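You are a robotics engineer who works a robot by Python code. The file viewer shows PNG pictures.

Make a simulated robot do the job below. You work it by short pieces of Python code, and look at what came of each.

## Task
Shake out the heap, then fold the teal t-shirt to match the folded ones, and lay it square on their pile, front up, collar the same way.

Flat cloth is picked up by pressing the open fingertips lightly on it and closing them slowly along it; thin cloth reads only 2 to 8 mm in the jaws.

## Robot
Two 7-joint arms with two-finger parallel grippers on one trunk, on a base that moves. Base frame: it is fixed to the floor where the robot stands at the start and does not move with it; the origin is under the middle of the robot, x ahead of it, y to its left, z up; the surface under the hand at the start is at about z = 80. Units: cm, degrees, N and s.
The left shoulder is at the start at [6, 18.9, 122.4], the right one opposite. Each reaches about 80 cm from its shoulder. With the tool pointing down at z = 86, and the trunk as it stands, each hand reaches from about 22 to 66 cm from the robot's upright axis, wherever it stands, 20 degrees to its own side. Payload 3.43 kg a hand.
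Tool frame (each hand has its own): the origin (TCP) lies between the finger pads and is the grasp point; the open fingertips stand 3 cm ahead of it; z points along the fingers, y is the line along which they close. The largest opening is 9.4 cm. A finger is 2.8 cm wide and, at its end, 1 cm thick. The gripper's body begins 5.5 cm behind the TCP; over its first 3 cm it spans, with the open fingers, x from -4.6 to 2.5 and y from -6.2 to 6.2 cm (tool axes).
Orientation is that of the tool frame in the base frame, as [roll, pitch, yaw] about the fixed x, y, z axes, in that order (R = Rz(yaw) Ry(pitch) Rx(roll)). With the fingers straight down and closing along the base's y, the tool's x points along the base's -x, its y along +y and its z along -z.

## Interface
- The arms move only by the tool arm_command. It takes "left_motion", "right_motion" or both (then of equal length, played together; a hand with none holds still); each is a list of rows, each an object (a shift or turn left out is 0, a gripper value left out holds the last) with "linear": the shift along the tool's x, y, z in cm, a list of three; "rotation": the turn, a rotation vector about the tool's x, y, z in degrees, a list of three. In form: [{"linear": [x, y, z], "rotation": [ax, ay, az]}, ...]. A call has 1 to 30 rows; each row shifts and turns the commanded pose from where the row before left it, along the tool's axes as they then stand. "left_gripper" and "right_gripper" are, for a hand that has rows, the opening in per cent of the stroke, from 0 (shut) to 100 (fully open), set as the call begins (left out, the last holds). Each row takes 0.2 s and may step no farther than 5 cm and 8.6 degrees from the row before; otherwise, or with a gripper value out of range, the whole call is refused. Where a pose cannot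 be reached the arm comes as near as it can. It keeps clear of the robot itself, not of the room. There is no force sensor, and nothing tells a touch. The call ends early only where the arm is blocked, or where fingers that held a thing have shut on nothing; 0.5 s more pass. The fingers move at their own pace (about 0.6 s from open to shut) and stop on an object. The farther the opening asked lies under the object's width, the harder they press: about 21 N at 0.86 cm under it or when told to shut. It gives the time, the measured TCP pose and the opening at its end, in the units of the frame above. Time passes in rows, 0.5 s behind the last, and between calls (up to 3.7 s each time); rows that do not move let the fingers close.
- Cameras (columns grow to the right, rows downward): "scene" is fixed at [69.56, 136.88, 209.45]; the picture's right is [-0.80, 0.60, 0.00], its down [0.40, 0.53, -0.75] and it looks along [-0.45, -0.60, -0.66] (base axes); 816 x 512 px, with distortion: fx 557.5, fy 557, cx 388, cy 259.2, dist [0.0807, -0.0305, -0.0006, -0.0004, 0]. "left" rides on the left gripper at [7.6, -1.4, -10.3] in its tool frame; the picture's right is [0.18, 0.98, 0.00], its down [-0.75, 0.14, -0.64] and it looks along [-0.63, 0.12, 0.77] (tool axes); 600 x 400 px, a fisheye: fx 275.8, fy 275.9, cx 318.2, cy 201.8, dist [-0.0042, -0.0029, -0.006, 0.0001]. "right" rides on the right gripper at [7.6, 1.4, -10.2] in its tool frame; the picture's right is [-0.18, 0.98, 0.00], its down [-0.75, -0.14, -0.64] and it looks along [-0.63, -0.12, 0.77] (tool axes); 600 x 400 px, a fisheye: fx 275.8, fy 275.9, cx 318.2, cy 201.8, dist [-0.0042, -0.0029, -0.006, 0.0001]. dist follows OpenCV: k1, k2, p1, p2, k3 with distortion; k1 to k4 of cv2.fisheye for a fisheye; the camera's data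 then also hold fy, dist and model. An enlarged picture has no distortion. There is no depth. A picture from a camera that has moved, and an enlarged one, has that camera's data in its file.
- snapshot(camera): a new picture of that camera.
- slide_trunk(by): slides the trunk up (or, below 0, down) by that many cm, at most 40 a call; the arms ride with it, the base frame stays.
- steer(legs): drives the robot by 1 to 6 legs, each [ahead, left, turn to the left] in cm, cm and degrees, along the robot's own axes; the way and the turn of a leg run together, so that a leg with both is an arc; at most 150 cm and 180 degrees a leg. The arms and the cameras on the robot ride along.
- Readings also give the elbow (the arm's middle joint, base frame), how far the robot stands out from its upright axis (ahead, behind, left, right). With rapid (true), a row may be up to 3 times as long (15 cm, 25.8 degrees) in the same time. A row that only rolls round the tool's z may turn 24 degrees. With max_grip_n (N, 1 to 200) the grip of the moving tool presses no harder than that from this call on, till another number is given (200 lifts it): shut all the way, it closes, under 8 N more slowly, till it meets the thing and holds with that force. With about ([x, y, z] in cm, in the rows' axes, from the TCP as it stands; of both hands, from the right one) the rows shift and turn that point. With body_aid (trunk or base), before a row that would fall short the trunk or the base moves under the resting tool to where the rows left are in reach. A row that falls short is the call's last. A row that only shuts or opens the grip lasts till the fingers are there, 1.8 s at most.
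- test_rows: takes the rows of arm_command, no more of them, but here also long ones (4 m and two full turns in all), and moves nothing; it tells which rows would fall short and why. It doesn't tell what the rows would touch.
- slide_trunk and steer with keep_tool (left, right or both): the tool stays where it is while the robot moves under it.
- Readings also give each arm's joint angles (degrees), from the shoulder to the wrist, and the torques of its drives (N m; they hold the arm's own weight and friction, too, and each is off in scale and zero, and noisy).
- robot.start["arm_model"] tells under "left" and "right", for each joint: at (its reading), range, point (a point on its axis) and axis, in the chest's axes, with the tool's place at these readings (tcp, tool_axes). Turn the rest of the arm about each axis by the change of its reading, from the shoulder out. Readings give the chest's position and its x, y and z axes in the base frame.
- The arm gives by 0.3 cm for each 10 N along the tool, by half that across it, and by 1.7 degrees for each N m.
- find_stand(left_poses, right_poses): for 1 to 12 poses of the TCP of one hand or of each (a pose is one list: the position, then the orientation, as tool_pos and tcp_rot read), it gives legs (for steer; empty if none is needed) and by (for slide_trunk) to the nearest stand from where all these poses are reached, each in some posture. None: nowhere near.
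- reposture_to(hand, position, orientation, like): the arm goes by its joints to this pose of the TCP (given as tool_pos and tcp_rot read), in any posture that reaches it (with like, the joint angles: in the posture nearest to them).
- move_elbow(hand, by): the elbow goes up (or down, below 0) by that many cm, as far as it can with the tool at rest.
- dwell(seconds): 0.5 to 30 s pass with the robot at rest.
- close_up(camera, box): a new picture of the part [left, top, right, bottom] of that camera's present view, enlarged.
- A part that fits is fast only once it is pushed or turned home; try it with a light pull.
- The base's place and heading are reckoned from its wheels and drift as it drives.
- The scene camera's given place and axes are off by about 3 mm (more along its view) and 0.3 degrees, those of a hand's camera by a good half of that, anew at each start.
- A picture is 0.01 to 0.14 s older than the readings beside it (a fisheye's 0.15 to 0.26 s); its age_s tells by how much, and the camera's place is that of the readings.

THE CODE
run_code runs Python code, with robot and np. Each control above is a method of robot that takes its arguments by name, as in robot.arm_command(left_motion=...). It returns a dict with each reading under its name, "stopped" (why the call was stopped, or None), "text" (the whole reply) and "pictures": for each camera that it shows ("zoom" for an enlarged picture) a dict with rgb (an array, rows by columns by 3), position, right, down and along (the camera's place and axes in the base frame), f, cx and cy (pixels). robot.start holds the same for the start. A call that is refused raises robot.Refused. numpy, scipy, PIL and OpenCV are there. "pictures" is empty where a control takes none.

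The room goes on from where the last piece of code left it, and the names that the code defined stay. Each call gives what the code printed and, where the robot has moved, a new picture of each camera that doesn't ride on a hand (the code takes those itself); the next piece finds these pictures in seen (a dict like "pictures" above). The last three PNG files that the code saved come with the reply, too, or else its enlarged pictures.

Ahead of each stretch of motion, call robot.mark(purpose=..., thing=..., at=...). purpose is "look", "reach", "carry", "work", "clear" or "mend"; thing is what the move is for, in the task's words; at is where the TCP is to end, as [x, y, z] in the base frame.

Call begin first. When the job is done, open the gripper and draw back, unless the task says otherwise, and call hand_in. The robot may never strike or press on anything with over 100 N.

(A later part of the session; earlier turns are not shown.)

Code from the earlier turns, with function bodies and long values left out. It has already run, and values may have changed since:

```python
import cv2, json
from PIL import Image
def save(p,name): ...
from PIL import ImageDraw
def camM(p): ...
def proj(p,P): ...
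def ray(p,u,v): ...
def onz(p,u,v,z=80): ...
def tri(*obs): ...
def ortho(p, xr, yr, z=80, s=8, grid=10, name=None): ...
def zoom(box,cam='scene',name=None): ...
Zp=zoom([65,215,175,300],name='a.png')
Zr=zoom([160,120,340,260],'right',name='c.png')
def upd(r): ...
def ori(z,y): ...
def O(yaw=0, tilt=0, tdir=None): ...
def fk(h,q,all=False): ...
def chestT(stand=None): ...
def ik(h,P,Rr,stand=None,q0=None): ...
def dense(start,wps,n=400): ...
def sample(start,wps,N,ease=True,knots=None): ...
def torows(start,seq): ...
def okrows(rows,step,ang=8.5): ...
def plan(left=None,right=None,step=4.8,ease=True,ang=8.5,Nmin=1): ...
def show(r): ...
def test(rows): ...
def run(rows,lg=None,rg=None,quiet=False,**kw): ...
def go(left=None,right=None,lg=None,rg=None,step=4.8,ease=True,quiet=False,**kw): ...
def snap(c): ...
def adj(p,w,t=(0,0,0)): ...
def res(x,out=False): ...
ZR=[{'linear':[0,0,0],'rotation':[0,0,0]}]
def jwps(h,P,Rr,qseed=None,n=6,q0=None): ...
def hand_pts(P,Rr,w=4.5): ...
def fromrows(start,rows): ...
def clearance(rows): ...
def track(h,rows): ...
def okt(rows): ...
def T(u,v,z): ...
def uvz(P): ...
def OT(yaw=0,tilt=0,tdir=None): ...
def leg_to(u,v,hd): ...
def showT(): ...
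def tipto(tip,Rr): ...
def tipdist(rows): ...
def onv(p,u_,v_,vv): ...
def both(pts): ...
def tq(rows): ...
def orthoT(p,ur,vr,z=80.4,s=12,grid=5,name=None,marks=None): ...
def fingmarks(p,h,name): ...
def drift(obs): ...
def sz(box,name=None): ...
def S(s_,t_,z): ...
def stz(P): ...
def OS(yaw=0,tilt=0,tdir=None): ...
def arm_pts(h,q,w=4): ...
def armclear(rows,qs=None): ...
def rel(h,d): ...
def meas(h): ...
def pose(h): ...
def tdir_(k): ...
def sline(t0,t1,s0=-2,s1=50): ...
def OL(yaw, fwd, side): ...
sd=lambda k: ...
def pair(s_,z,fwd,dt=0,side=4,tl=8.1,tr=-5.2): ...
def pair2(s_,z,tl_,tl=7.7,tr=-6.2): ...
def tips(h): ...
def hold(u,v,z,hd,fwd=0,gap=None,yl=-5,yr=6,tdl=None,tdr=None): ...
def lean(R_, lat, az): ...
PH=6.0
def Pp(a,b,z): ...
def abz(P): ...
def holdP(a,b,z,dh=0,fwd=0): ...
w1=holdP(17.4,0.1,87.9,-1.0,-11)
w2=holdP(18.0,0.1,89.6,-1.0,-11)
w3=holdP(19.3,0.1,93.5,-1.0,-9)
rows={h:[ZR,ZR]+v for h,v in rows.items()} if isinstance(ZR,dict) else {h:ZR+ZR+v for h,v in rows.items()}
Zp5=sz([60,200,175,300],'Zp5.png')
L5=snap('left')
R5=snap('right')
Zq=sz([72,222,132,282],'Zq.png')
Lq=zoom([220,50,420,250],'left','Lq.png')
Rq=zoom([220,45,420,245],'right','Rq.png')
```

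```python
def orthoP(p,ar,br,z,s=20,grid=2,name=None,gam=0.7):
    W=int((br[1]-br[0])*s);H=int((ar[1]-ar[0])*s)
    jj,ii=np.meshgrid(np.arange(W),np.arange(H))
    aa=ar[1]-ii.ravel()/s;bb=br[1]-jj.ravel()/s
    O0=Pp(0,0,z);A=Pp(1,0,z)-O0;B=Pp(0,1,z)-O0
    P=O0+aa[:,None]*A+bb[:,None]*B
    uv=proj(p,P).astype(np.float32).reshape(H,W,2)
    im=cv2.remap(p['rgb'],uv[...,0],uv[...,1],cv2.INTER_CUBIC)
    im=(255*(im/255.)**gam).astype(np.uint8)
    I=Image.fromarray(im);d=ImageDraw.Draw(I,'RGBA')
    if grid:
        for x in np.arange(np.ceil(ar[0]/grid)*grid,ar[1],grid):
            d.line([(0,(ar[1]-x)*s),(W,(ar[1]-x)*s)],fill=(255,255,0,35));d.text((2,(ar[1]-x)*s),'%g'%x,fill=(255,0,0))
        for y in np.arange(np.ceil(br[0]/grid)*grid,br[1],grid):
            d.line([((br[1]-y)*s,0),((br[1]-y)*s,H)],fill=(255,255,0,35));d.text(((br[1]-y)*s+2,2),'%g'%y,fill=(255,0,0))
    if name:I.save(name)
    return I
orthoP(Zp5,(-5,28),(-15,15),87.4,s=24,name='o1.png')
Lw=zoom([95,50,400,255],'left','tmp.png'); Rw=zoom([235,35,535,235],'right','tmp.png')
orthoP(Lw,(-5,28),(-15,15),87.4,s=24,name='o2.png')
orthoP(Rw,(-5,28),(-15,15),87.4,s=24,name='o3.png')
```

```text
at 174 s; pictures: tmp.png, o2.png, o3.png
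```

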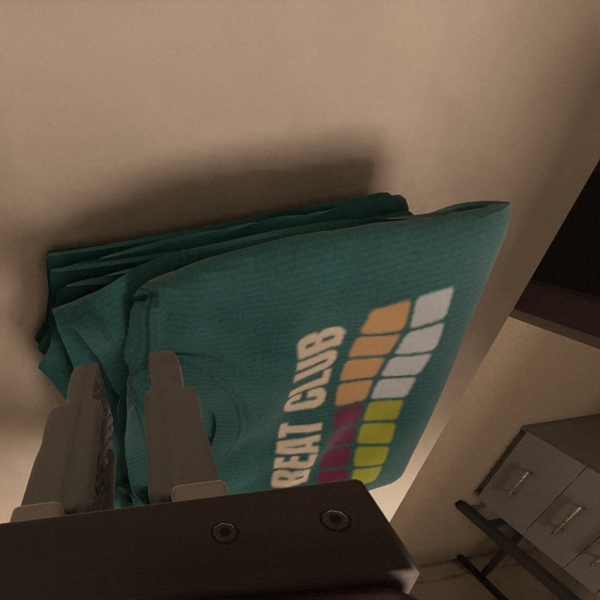

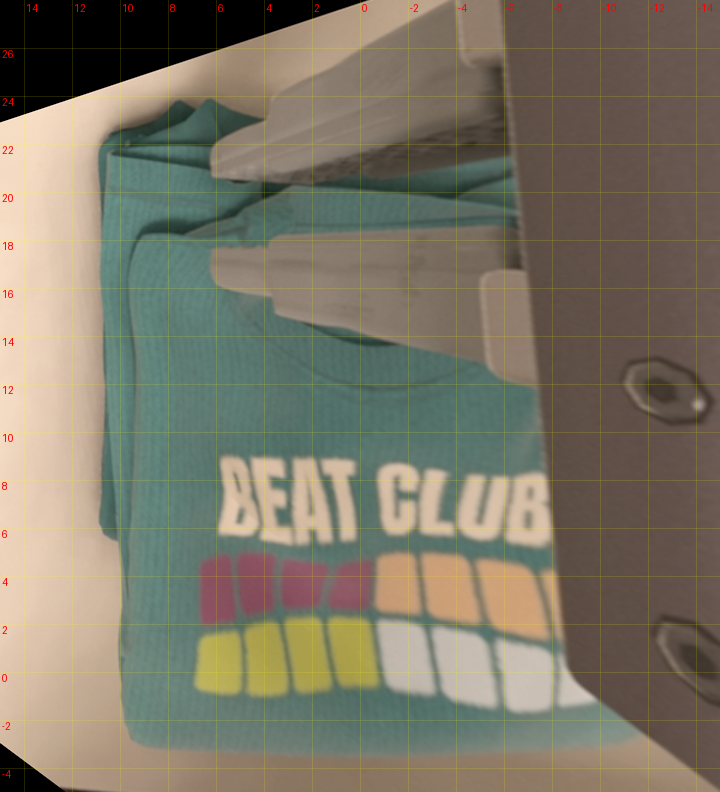

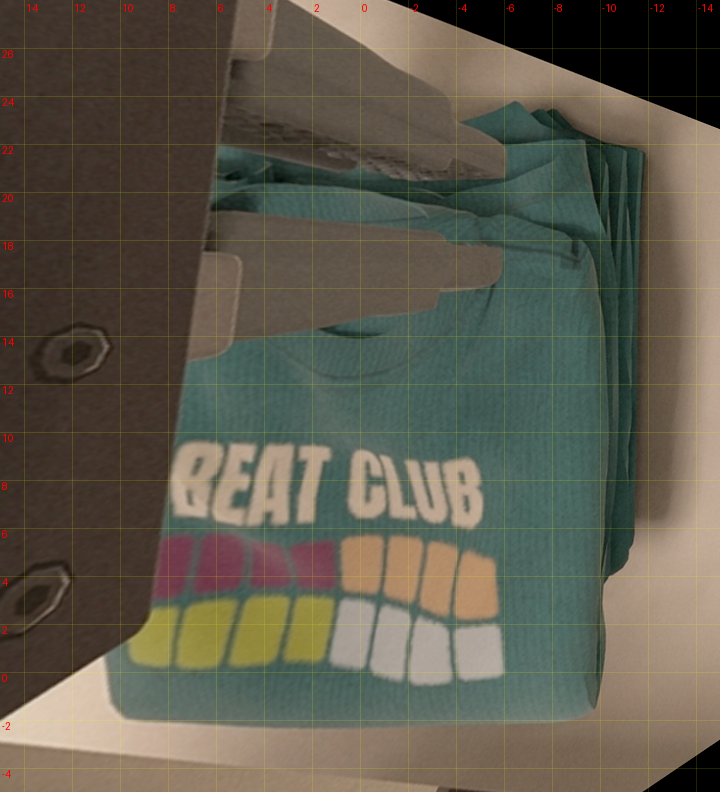

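```python
def holdQ(a,b,z,dh=0,fwd=0,gap=15.26,dzl=0.35,dzr=0.0,dal=0,dar=0):
    Rl=OT(PH+dh-90,fwd,PH+dh);Rr=OT(PH+dh+90,fwd,PH+dh)
    return (tipto(Pp(a+dal,b+gap/2,z+dzl),Rl),tipto(Pp(a+dar,b-gap/2,z+dzr),Rr))
w=holdQ(17.0,-0.15,89.8,0,-6,gap=15.3)
rows=plan(left=[w[0]],right=[w[1]],step=2.5)
print(len(rows['left']),okt(rows),armclear(rows))
robot.mark(purpose='reach',thing='teal t-shirt, shoulder corners',at=[float(x) for x in holdQ(17.0,-0.15,87.2,0,-6,gap=15.3)[0][0]])
r=run(rows,lg=42,rg=42)
Zq2=sz([72,222,132,282],'Zq2.png')
Lq2=zoom([220,50,420,250],'left','Lq2.png')
Rq2=zoom([220,45,420,245],'right','Rq2.png')
print(abz(tips('left')),abz(tips('right')))
```

```text
2 rows: every row is in reach
end q {'left': array([-15.1,  49.2,  22. ,  78.3,   2.8,  36.2, -76.3]), 'right': array([-13.9,  51.1,  19.2,  79.9,   2.3,  35.6, -79. ])}
2 True [4.2 4.3]
t 175.3 stopped None
  left [62.04, -29.09, 93.13] [-174.0, -0.1, 79.4] grip 3.98 q [-15.2, 48.7, 22.3, 78.9, 2.6, 35.8, -76.0]
  right [59.22, -44.16, 92.75] [174.1, 0.2, -100.7] grip 3.98 q [-13.9, 50.5, 19.6, 80.4, 2.6, 35.0, -79.2]
[16.94  7.51 90.15] [16.97 -7.82 89.77]
at 175 s; pictures: scene, Zq2.png, Lq2.png, Rq2.png
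```

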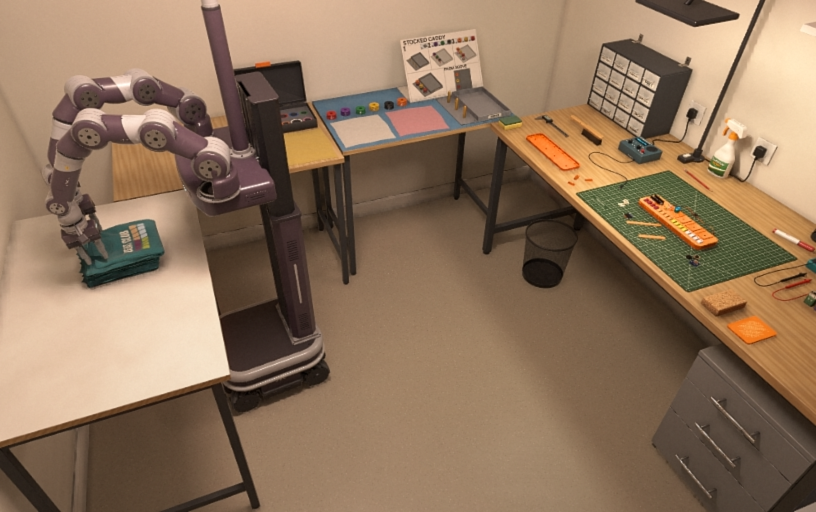

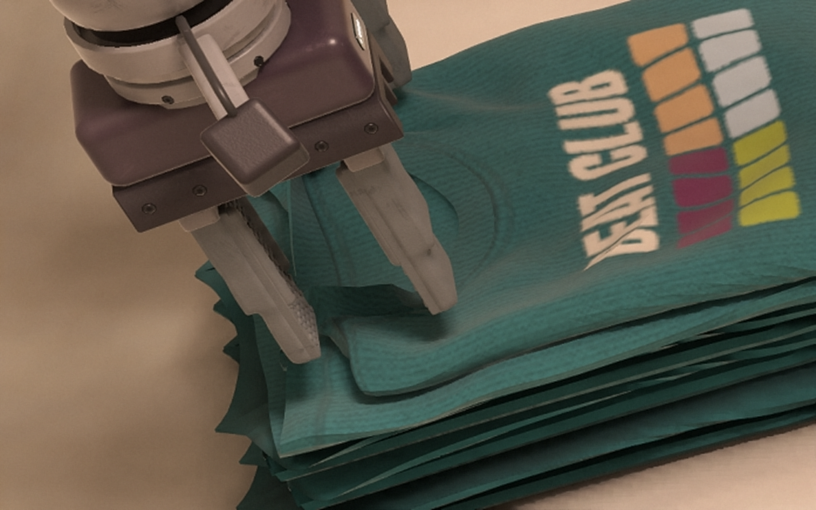

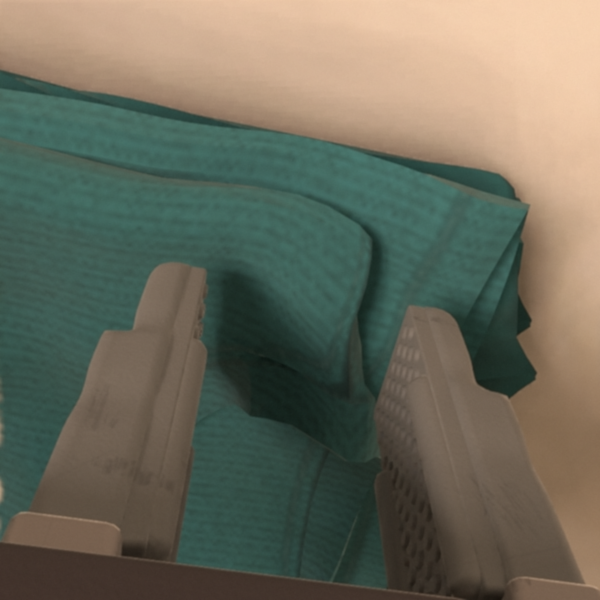

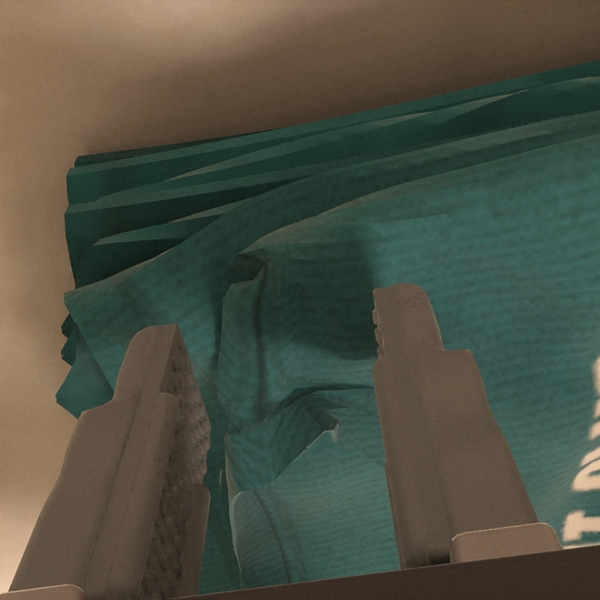

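```python
for n,ob in [('Lsh',((Lq,287,183),(Lq2,370,238),(Zq2,362,392))),('Lhem',((Lq,427,150),(Lq2,529,207),(Zq2,280,456))),
 ('Rhem',((Rq,143,213),(Rq2,65,293))),('Rsh',((Rq,305,178),(Rq2,243,255))),('Rsh2',((Rq,293,205),(Rq2,228,287))),('Rcol',((Rq,298,392),(Rq2,240,492))),('Rcol3',((Rq,298,392),(Rq2,240,492),(Zq,297,160))),
 ('Lcol',((Lq,328,385),(Lq2,378,460),(Zq2,315,287))),('Lband',((Lq2,250,412),(Zq2,415,292))),('Lseam',((Lq2,352,398),(Zq2,332,322))),('Rband',((Rq2,337,425),(Zq,355,123)))]:
    X,e=tri(*ob); print(n,abz(X),e)
for z in (86.3,86.8,87.3,88,88.7):
    print(z,'L edge',abz(onz(Lq2,358,315,z)),abz(onz(Lq2,372,395,z)),'R edge',abz(onz(Rq2,222,330,z)),abz(onz(Rq2,226,400,z)))
```

```text
Lsh [18.15  9.13 87.62] [0.09, 0.04, 0.09]
Lhem [21.57 10.29 86.68] [0.16, 0.06, 0.18]
Rhem [22.26 -8.95 86.06] [0.01, 0.01]
Rsh [17.63 -9.26 87.04] [0.0, 0.0]
Rsh2 [18.12 -8.79 87.55] [0.0, 0.0]
Rcol [19.02 -4.05 89.3 ] [0.04, 0.04]
Rcol3 [18.9  -4.25 89.53] [0.14, 0.11, 0.23]
Lcol [19.63  3.69 88.77] [0.64, 0.19, 0.81]
Lband [15.94  3.19 87.1 ] [0.21, 0.21]
Lseam [18.62  5.35 88.45] [0.06, 0.06]
Rband [16.33 -5.7  89.54] [0.04, 0.04]
86.3 L edge [18.47  6.58 86.3 ] [19.47  4.22 86.3 ] R edge [18.67 -7.14 86.3 ] [19.1  -5.01 86.3 ]
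86.8 L edge [18.42  6.82 86.8 ] [19.39  4.54 86.8 ] R edge [18.61 -7.4  86.8 ] [19.03 -5.33 86.8 ]
87.3 L edge [18.37  7.07 87.3 ] [19.32  4.85 87.3 ] R edge [18.56 -7.64 87.3 ] [18.96 -5.64 87.3 ]
88 L edge [18.31  7.42 88.  ] [19.22  5.29 88.  ] R edge [18.49 -7.99 88.  ] [18.88 -6.08 88.  ]
88.7 L edge [18.24  7.77 88.7 ] [19.11  5.73 88.7 ] R edge [18.41 -8.34 88.7 ] [18.78 -6.52 88.7 ]
at 175 s; pictures: none, as the robot has not moved
```

```python
w=holdQ(17.3,-0.15,86.95,0,-6,gap=15.4,dzl=0.6,dzr=0.0)
rows=plan(left=[w[0]],right=[w[1]],step=1.5)
print(len(rows['left']),okt(rows))
r=run(rows)
Zq3=sz([72,222,132,282],'Zq3.png')
Lq3=zoom([220,50,420,250],'left','Lq3.png')
Rq3=zoom([220,45,420,245],'right','Rq3.png')
print(abz(tips('left')),abz(tips('right')))
```

```text
2 rows: every row is in reach
2 True
t 176.2 stopped None
  left [62.35, -29.14, 90.58] [-174.0, -0.1, 79.4] grip 3.98 q [-15.0, 52.9, 22.5, 75.8, 2.7, 34.5, -76.3]
  right [59.64, -44.17, 89.97] [174.0, 0.2, -100.7] grip 3.98 q [-13.9, 55.3, 19.7, 76.8, 2.7, 33.8, -79.4]
[17.25  7.52 87.6 ] [17.38 -7.75 86.99]
at 176 s; pictures: scene, Zq3.png, Lq3.png, Rq3.png
```

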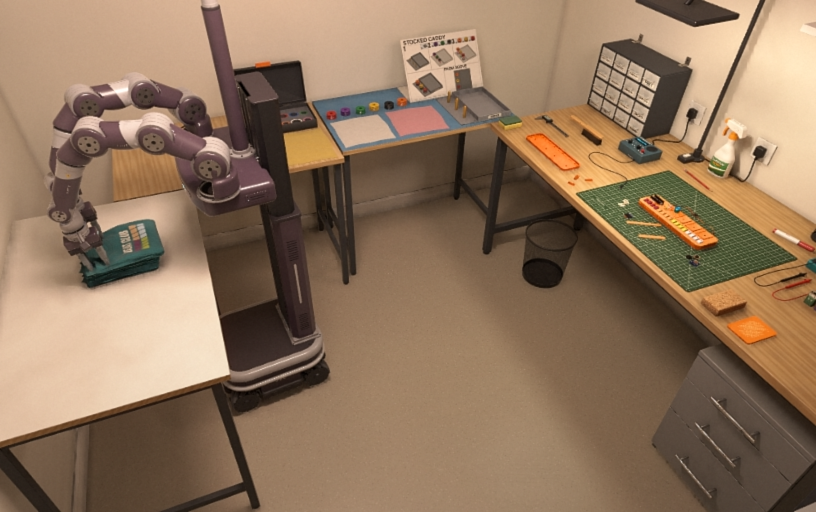

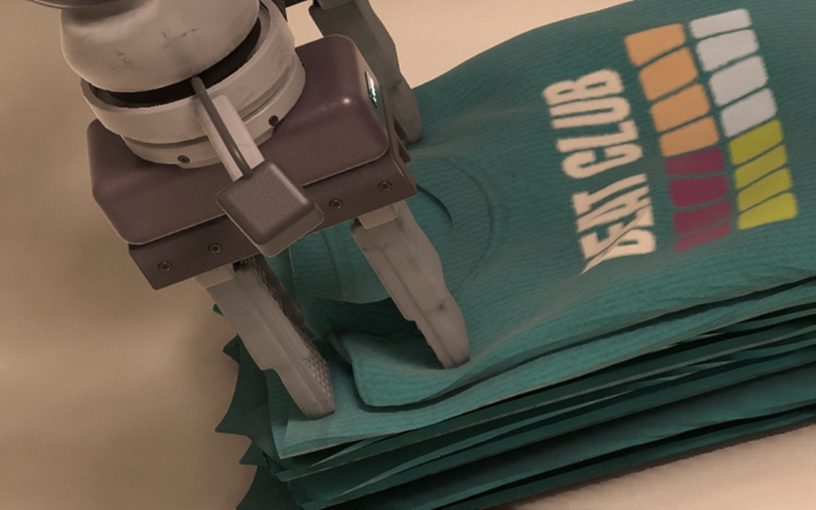

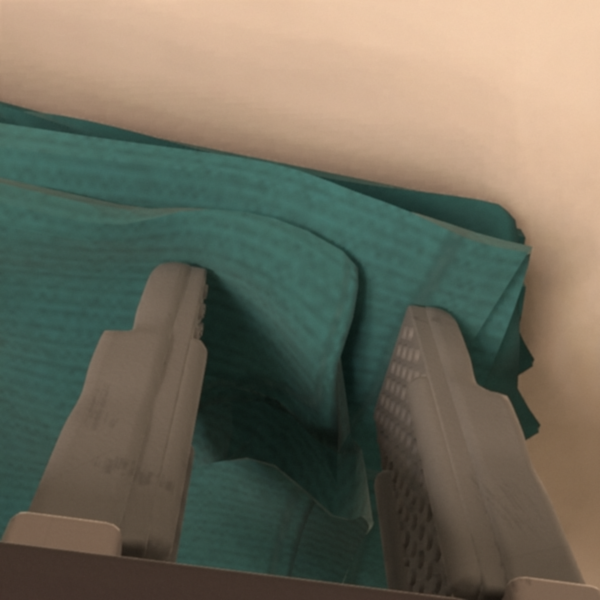

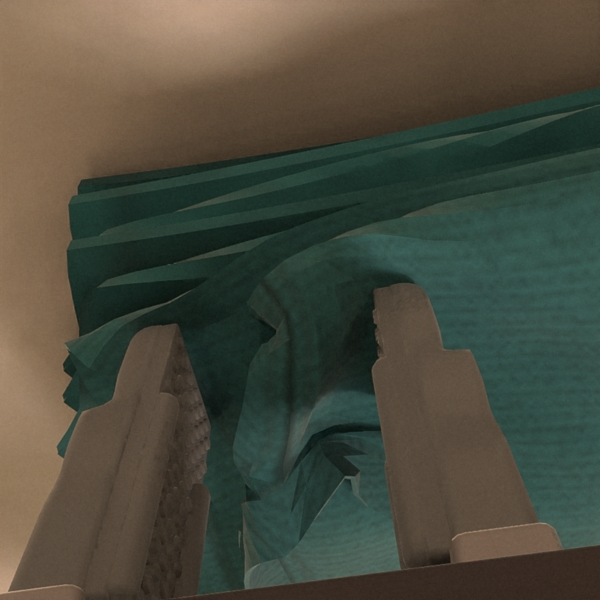

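```python
for n,P,p in [('Rhem',Pp(22.26,-8.95,86.06),Rq3),('Lhem',Pp(21.57,10.29,86.68),Lq3)]:
    print(n,proj(p,[P]).round(0),proj(Rq2 if n[0]=='R' else Lq2,[P]).round(0))
Za=sz([84,252,110,276],'Za.png')
Ra=zoom([235,120,335,220],'right','Ra.png')
La=zoom([310,110,410,210],'left','La.png')
```

```text
Rhem [[ 62. 339.]] [[ 64. 293.]]
Lhem [[531. 249.]] [[527. 209.]]
at 176 s; pictures: Za.png, Ra.png, La.png
```

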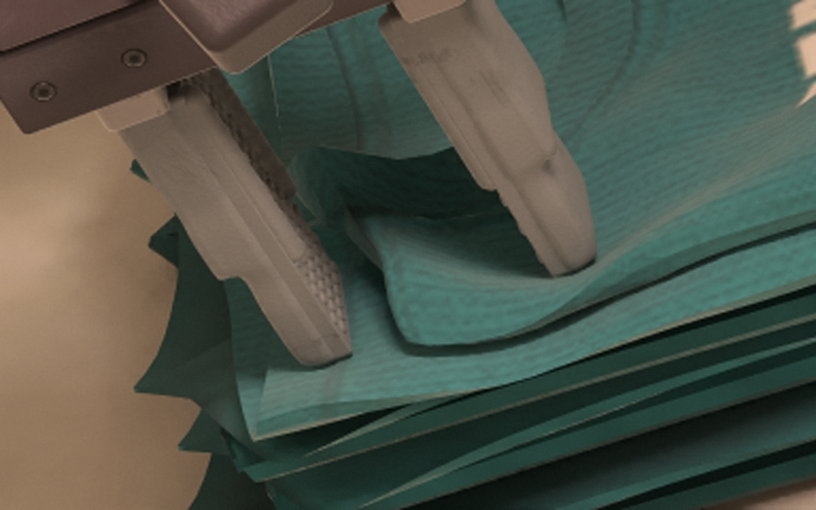

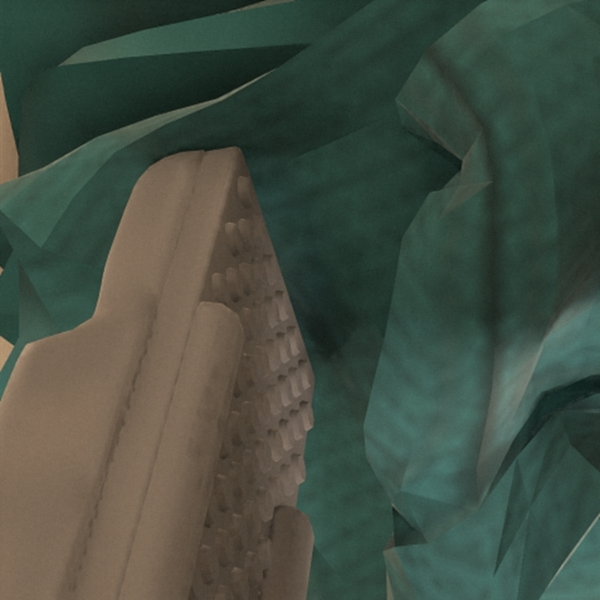

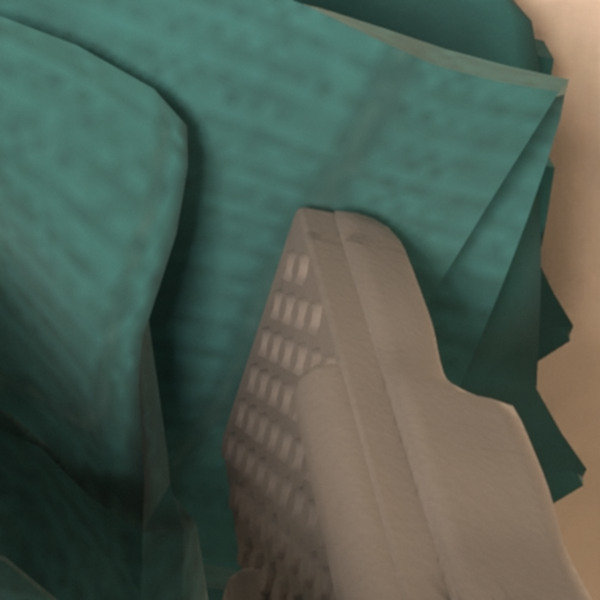

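```python
robot.mark(purpose='work',thing='teal t-shirt, upper half',at=[float(x) for x in holdQ(21.0,-0.15,88.5,0,-6,gap=15.8)[0][0]])
w=holdQ(17.45,-0.15,87.3,0,-6,gap=15.4,dzl=0.55,dzr=0.0)
rows=plan(left=[w[0]],right=[w[1]],step=1.5)
r=run(rows,quiet=True)
w=holdQ(17.9,-0.15,87.35,0,-6,gap=15.4,dzl=0.55,dzr=0.0)
rows=plan(left=[w[0]],right=[w[1]],step=1.5)
z1=[ZR] if isinstance(ZR,dict) else ZR
rows={h:v+z1*3 for h,v in rows.items()}
r=run(rows,lg=0,rg=0,max_grip_n=20)
Zq4=sz([72,222,132,282],'Zq4.png')
Lq4=zoom([220,50,420,250],'left','Lq4.png')
Rq4=zoom([220,45,420,245],'right','Rq4.png')
print(abz(tips('left')),abz(tips('right')))
```

```text
t 178.1 stopped None
  left [62.95, -29.21, 90.95] [-174.1, 0.1, 79.4] grip 0.36 q [-14.7, 53.2, 21.8, 74.9, 2.8, 35.6, -76.7]
  right [60.15, -44.35, 90.37] [174.1, 0.0, -100.7] grip 0.29 q [-13.7, 55.5, 19.1, 75.9, 2.2, 35.1, -79.1]
[17.87  7.55 87.97] [17.91 -7.84 87.39]
at 178 s; pictures: scene, Zq4.png, Lq4.png, Rq4.png
```

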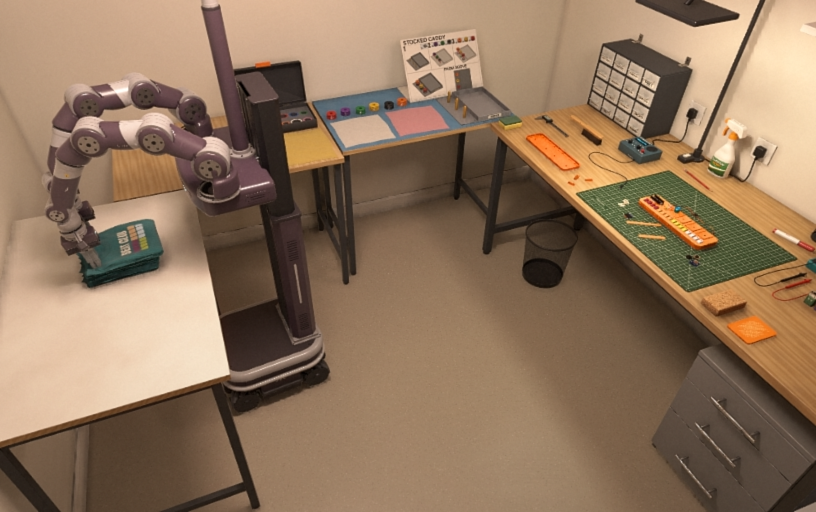

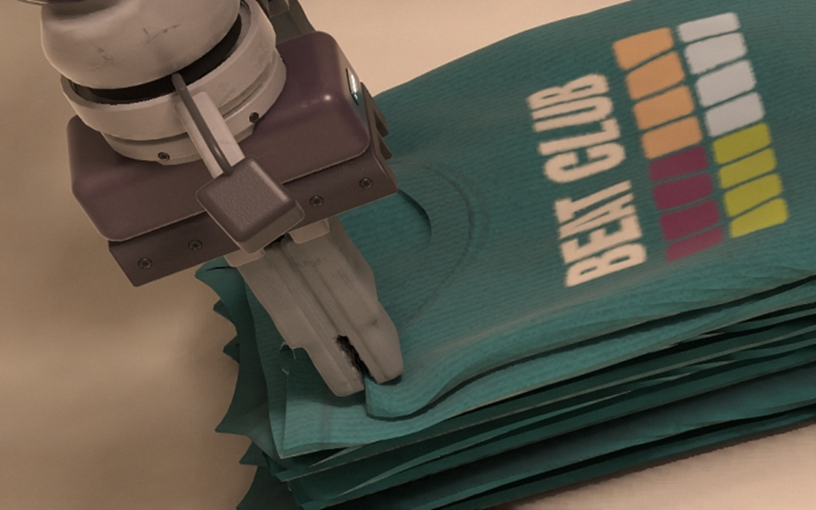

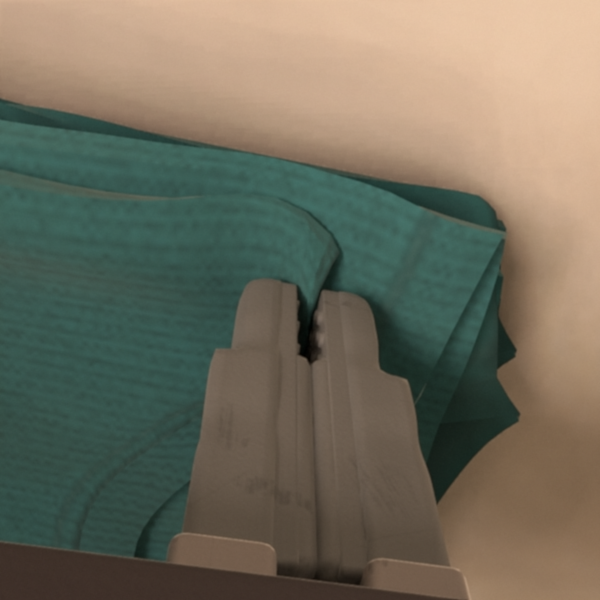

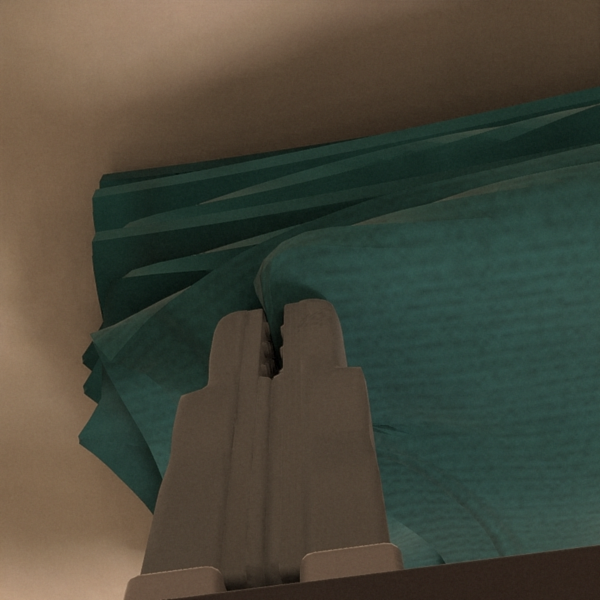

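```python
w1=holdQ(19.0,-0.1,89.4,0,-6,gap=15.7,dzl=0.45)
w2=holdQ(20.8,-0.0,89.2,0,-6,gap=15.9,dzl=0.4)
rows=plan(left=[w1[0],w2[0]],right=[w1[1],w2[1]],step=1.1)
print(len(rows['left']),okt(rows))
r=run(rows)
Zp6=sz([60,200,175,300],'Zp6.png')
L6=snap('left'); R6=snap('right')
save(L6,'L6.png'); save(R6,'R6.png')
print(abz(tips('left')),abz(tips('right')))
```

```text
6 rows: every row is in reach
6 True
t 180.0 stopped None
  left [65.89, -29.32, 92.52] [-174.1, 0.0, 79.4] grip 0.3 q [-13.3, 55.9, 18.2, 69.6, 2.2, 41.9, -77.4]
  right [62.98, -44.93, 92.16] [174.1, 0.0, -100.7] grip 0.29 q [-12.9, 57.9, 15.5, 70.5, 1.8, 41.8, -79.4]
[20.77  7.99 89.54] [20.8  -7.89 89.18]
at 180 s; pictures: scene, Zp6.png, L6.png, R6.png
```

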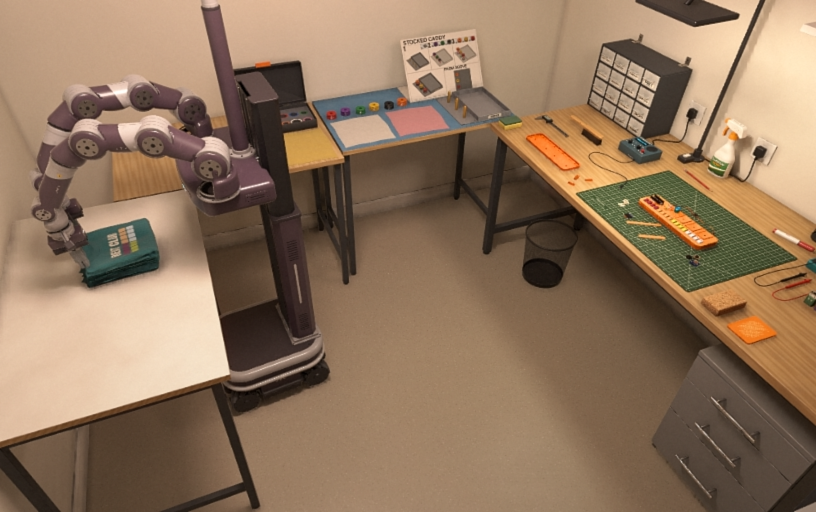

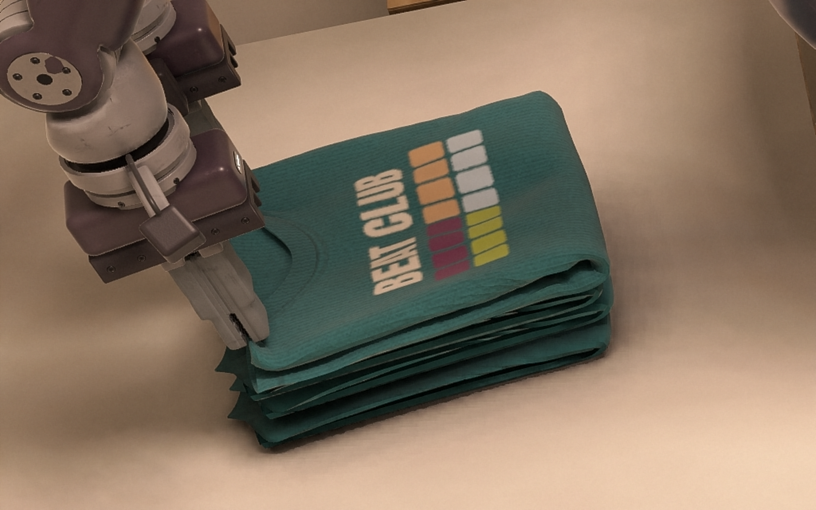

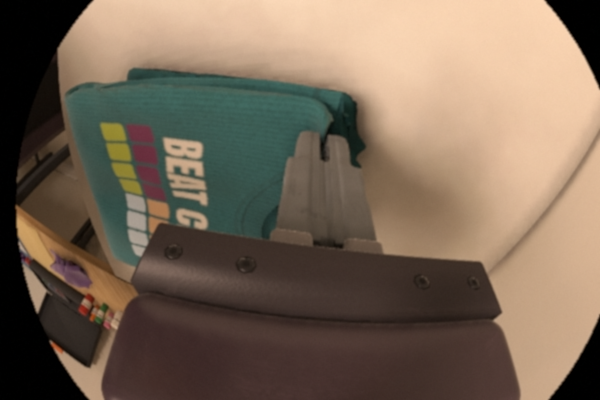

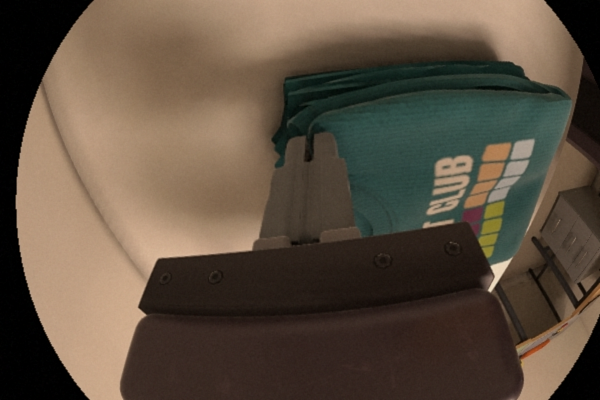

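```python
for n,ob in [('foldL',((Zp6,609,272),(L6,67,97))),('foldR',((Zp6,556,100),(R6,571,99))),('printLL',((Zp6,509,258),(L6,100,123))),('printLR',((Zp6,478,130),(R6,533,140))),
  ('textTL',((Zp6,374,296),(L6,202,141))),('textTR',((Zp6,353,180),(R6,436,159))),('Lsh',((Zp6,250,364),(L6,331,112))),('Lhem',((Zp6,254,393),(L6,350,96)))]:
    X,e=tri(*ob); print(n,abz(X),e)
Lq5=zoom([50,55,200,205],'left','Lq5.png')
Rq5=zoom([440,50,590,200],'right','Rq5.png')
Zq5=sz([115,210,175,275],'Zq5.png')
```

```text
foldL [-0.87  9.41 87.7 ] [0.62, 0.62]
foldR [-0.5  -9.17 88.56] [0.11, 0.11]
printLL [ 4.78  7.71 89.24] [0.21, 0.21]
printLR [ 4.89 -6.43 89.53] [0.25, 0.25]
textTL [13.27  6.82 88.4 ] [0.06, 0.06]
textTR [13.25 -5.8  88.79] [0.14, 0.14]
Lsh [21.01 10.21 88.33] [0.05, 0.05]
Lhem [21.69 10.79 86.47] [0.21, 0.21]
at 180 s; pictures: Lq5.png, Rq5.png, Zq5.png
```

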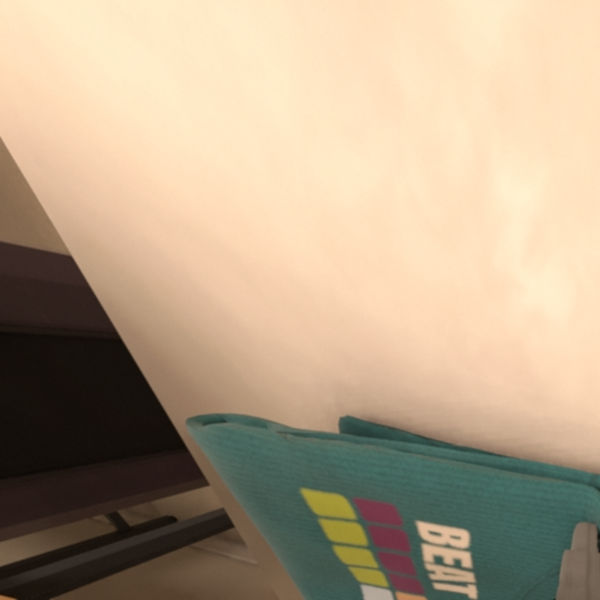

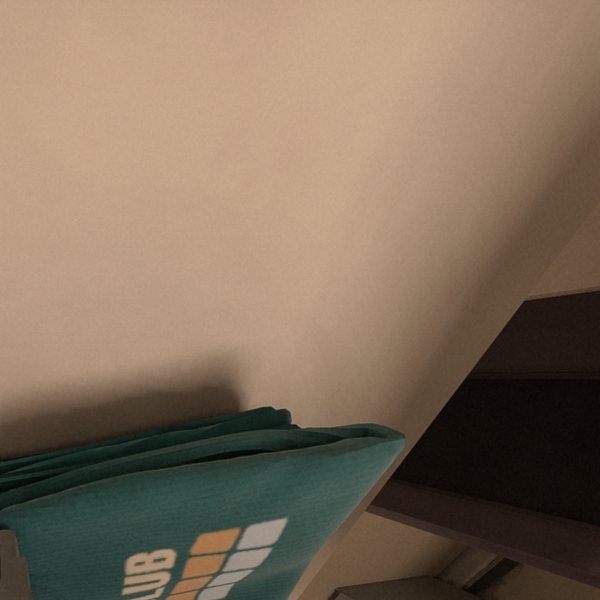

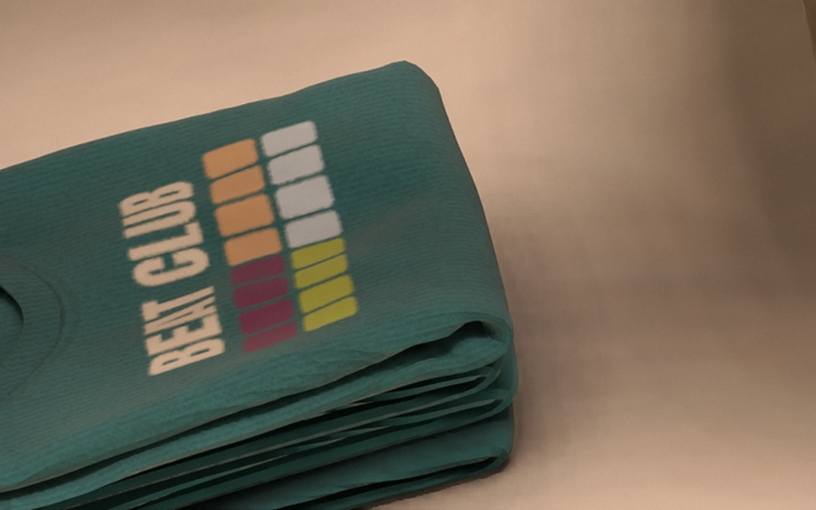

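```python
w1=holdQ(21.5,-0.45,88.0,0,-8,gap=15.9,dzl=0.4)
rows=plan(left=[w1[0]],right=[w1[1]],step=0.8)
print(len(rows['left']),okt(rows))
robot.mark(purpose='carry',thing='teal t-shirt, collar end',at=[float(x) for x in w1[0][0]])
r=run(rows,quiet=True)
w2=holdQ(22.2,-0.45,88.7,0,-8,gap=15.9,dzl=0.4);w3=holdQ(23.6,-0.45,90.6,0,-6,gap=15.9,dzl=0.4);w4=holdQ(23.8,-0.45,95.5,0,-2,gap=16.5,dzl=0.4)
rows=plan(left=[w2[0],w3[0],w4[0]],right=[w2[1],w3[1],w4[1]],step=1.7)
rows={h:z1+v for h,v in rows.items()}
ok=okt(rows);print(len(rows['left']),ok)
if ok:
    robot.mark(purpose='clear',thing='teal t-shirt',at=[float(x) for x in w4[0][0]])
    r=run(rows,lg=18,rg=18)
Zp7=sz([60,200,175,300],'Zp7.png')
L7=snap('left'); R7=snap('right')
save(L7,'L7.png'); save(R7,'R7.png')
print(abz(tips('left')),abz(tips('right')))
```

```text
2 rows: every row is in reach
2 True
7 rows: every row is in reach
7 True
t 188.2 stopped None
  left [68.55, -30.04, 98.98] [-177.9, 0.2, 79.5] grip 1.72 q [-13.1, 50.2, 15.4, 69.8, 0.9, 46.5, -76.4]
  right [65.57, -46.19, 98.53] [177.8, -0.1, -100.5] grip 1.69 q [-11.8, 52.1, 13.0, 70.9, 0.3, 46.1, -79.6]
[23.72  7.76 95.98] [23.78 -8.65 95.53]
at 188 s; pictures: scene, Zp7.png, L7.png, R7.png
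```

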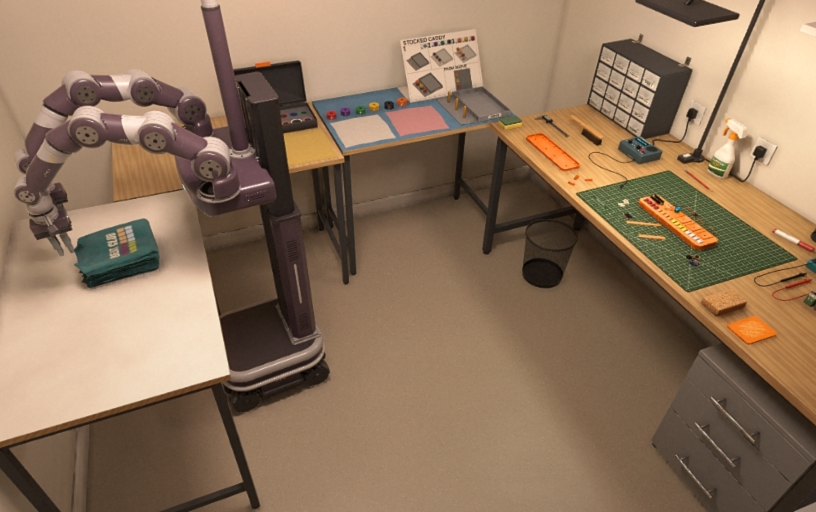

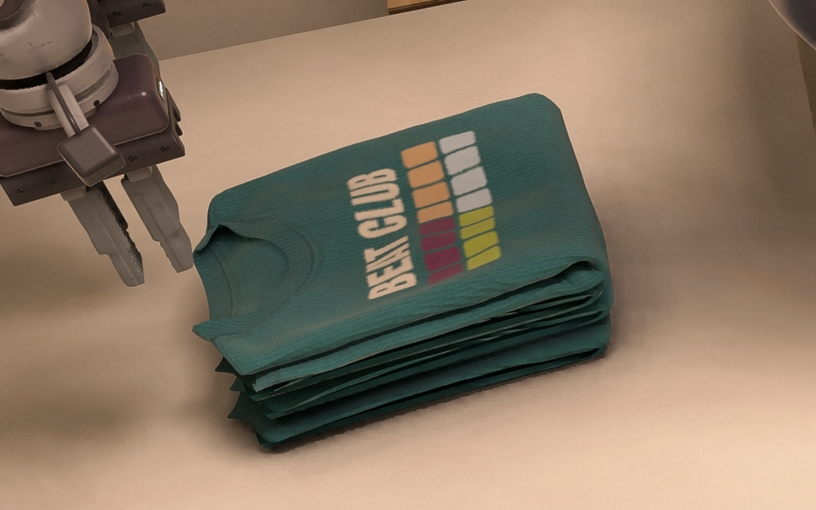

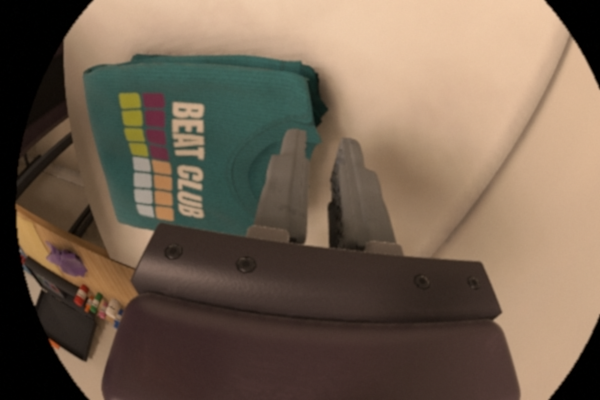

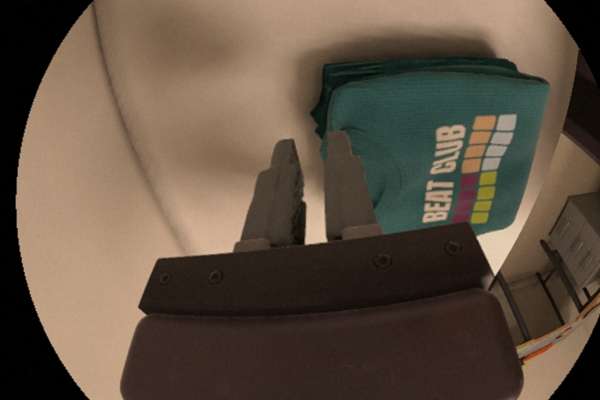

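```python
for n,ob in [('foldL',((Zp7,607,268),(L7,85,72))),('foldR',((Zp7,553,100),(R7,549,84))),('printLL',((Zp7,500,260),(L7,119,93))),('printLR',((Zp7,472,131),(R7,516,115))),
  ('textTL',((Zp7,368,299),(L7,204,104))),('textTR',((Zp7,347,179),(R7,437,127))),('Lsh',((Zp7,241,376),(L7,308,80))),('Lcol',((Zp7,192,330),(L7,321,138))),('Rsh',((Zp7,213,196),(R7,333,88)))]:
    X,e=tri(*ob); print(n,abz(X),e)
Zq6=sz([72,222,132,282],'Zq6.png')
Lw=zoom([70,35,340,240],'left','tmp.png'); Rw=zoom([300,40,560,240],'right','tmp.png')
a=orthoP(Lw,(-5,28),(-15,15),88.0,s=18); b=orthoP(Rw,(-5,28),(-15,15),88.0,s=18); c=orthoP(Zp7,(-5,28),(-15,15),88.0,s=18)
I=Image.new('RGB',(a.width*3,a.height));I.paste(a,(0,0));I.paste(b,(a.width,0));I.paste(c,(2*a.width,0));I.save('o4.png')
s0=robot.start['pictures']['scene']['rgb'][200:300,45:205]; s1=seen['scene']['rgb'][200:300,45:205]
Image.fromarray(np.hstack([cv2.resize(s0,None,fx=4,fy=4,interpolation=cv2.INTER_CUBIC),cv2.resize(s1,None,fx=4,fy=4,interpolation=cv2.INTER_CUBIC)])).save('cmp.png')
Image.fromarray(Zq6['rgb']).save('Zq6b.png')
```

```text
foldL [-0.75  9.5  87.66] [0.25, 0.25]
foldR [-0.15 -9.47 88.25] [0.32, 0.32]
printLL [ 5.33  7.59 89.12] [0.16, 0.16]
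printLR [ 5.32 -6.67 89.42] [0.27, 0.27]
textTL [13.73  6.45 87.97] [0.01, 0.01]
textTR [13.65 -5.9  88.89] [0.21, 0.21]
Lsh [22.09  9.44 87.  ] [0.14, 0.14]
Lcol [24.15  5.04 88.31] [0.05, 0.05]
Rsh [ 22.03 -10.01  87.67] [0.03, 0.03]
at 188 s; pictures: o4.png, cmp.png, Zq6b.png
```

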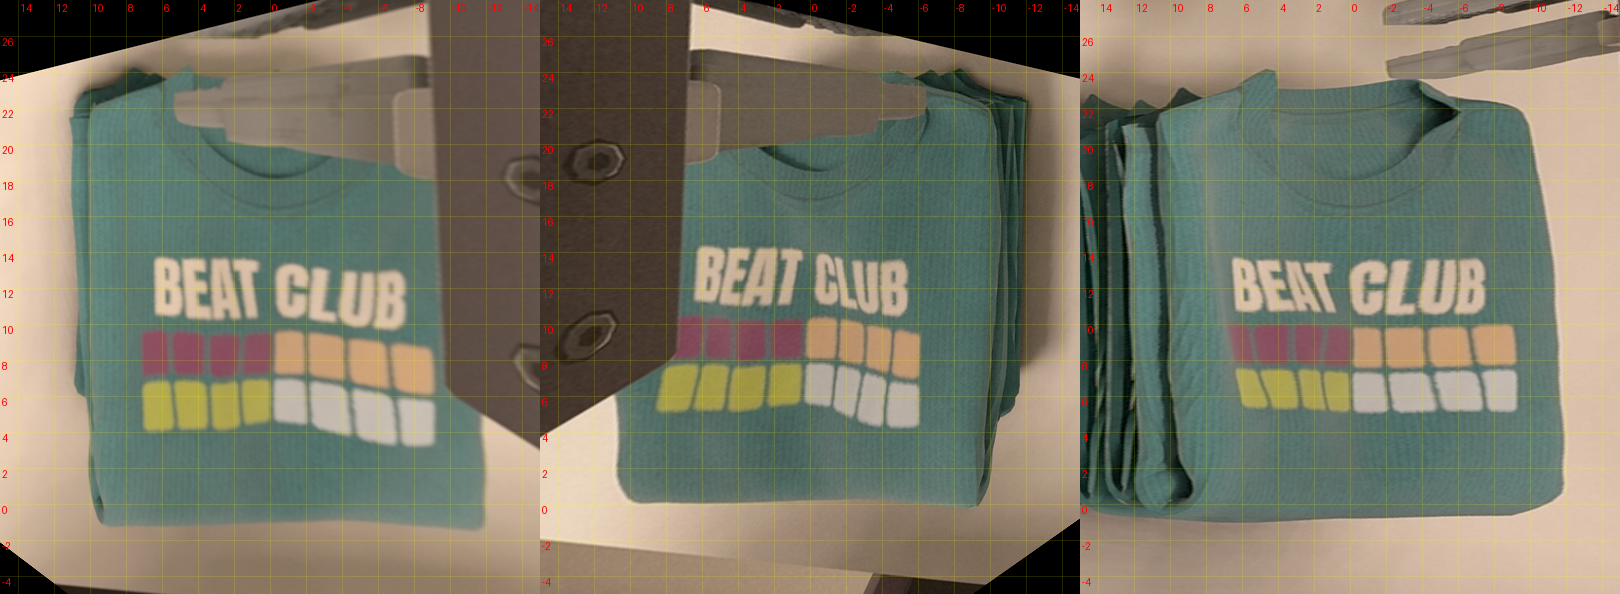

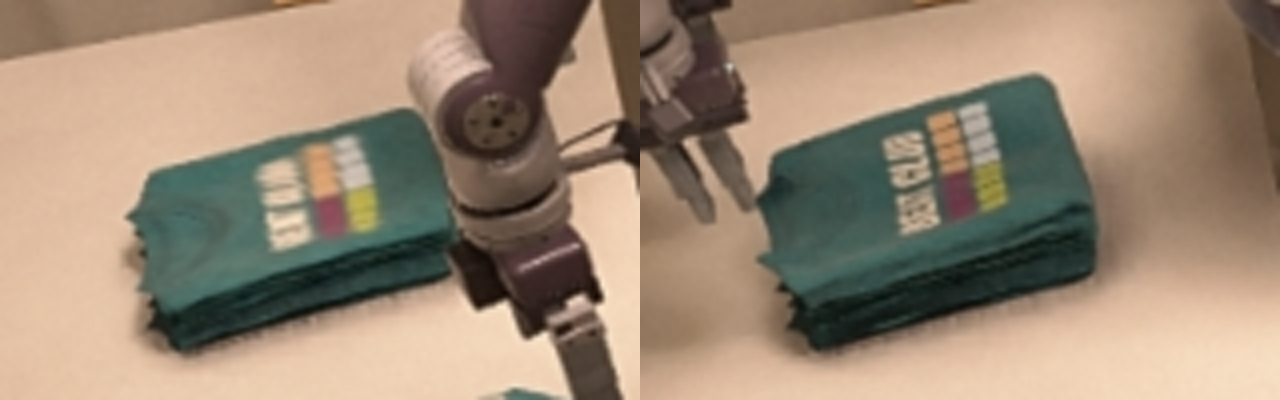

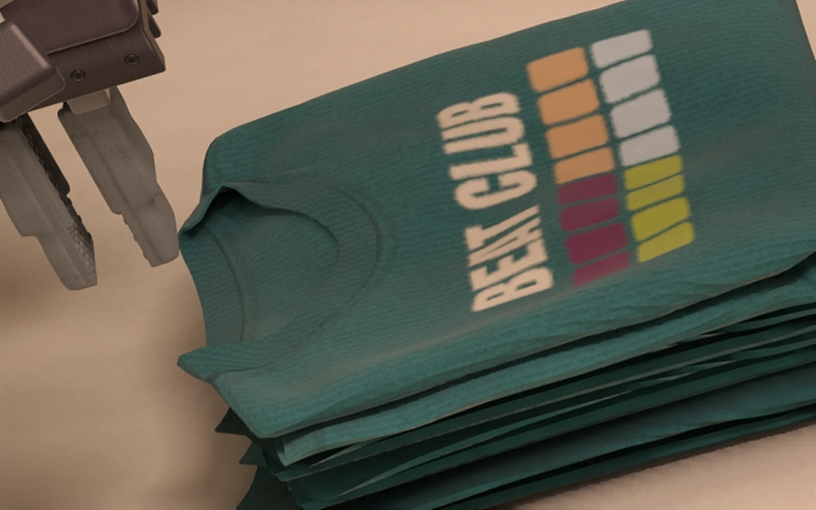

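```python
for n,ob in [('printLL before roll',((Zp5,566,245),(L5,124,107))),('printLR before',((Zp5,534,119),(R5,505,106))),('textTR before',((Zp5,414,166),(R5,430,122)))]:
    X,e=tri(*ob); print(n,abz(X),e)
c0=Pp(8,0,85.4)
for k,v in list(globals().items()):
    if isinstance(v,dict) and 'rgb' in v and 'position' in v:
        try:
            uv=proj(v,[c0])[0]; H,W=v['rgb'].shape[:2]
            d=c0-np.array(v['position'])
            if 0<uv[0]<W and 0<uv[1]<H and d@np.array(v['along'])>0: print(k,uv.round(0),round(float(np.linalg.norm(d))),round(v['f']),end=' | ')
        except Exception as ex: pass
```

```text
printLL before roll [ 1.24  7.7  89.  ] [0.2, 0.2]
printLR before [ 1.3  -6.75 89.02] [0.25, 0.25]
textTR before [ 9.39 -5.82 88.57] [0.14, 0.14]
L [27. 96.] 61 276 | R [257. 204.] 41 276 | S0 [127. 246.] 213 558 | Z [295. 122.] 213 1026 | Zp [448. 188.] 213 3377 | Zl [ 13. 396.] 61 287 | Zr [354. 348.] 41 796 | L1 [116. 270.] 51 276 | R1 [257. 204.] 41 276 | Z2 [424. 137.] 213 2210 | Lz [401. 476.] 25 224 | Z3 [305. 254.] 213 2867 | Rz [203. 465.] 25 222 | S0a [130. 250.] 213 558 | L3 [117. 390.] 63 276 | Ll3 [161. 561.] 57 246 | Zp2 [457. 204.] 213 3684 | Zq [625. 223.] 213 4810 | L4 [223. 196.] 25 276 | R4 [412. 190.] 25 276 | Zp3 [459. 246.] 213 2872 | Zn [636. 207.] 213 7215 | Ln [232. 330.] 26 770 | Rn [354. 310.] 25 763 | Zp4 [459. 246.] 213 2872 | Zp5 [459. 246.] 213 2872 | L5 [211. 165.] 29 276 | R5 [425. 160.] 29 276 | Lq [  6. 365.] 29 701 | Rq [580. 365.] 29 695 | Lw [357. 378.] 32 343 | Rw [259. 385.] 32 373 | Zq2 [625. 223.] 213 4810 | Lq2 [  2. 411.] 25 701 | Rq2 [588. 439.] 25 695 | Zq3 [625. 223.] 213 4810 | Zq4 [625. 223.] 213 4810 | Zp6 [459. 246.] 213 2872 | L6 [171. 182.] 27 276 | R6 [467. 184.] 26 276 | Lq5 [430. 573.] 27 278 | Rq5 [167.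 581.] 26 281 | Zq5 [281. 301.] 213 4421 | Zp7 [459. 246.] 213 2872 | L7 [168. 146.] 32 276 | R7 [469. 156.] 32 276 | Zq6 [625. 223.] 213 4810 |
at 188 s; pictures: none, as the robot has not moved
```

```python
save(Zp,'a1.png');save(Zr,'a2.png')
Zs=sz([118,240,170,280],'a3.png')
```

```text
at 188 s; pictures: a1.png, a2.png, a3.png
```

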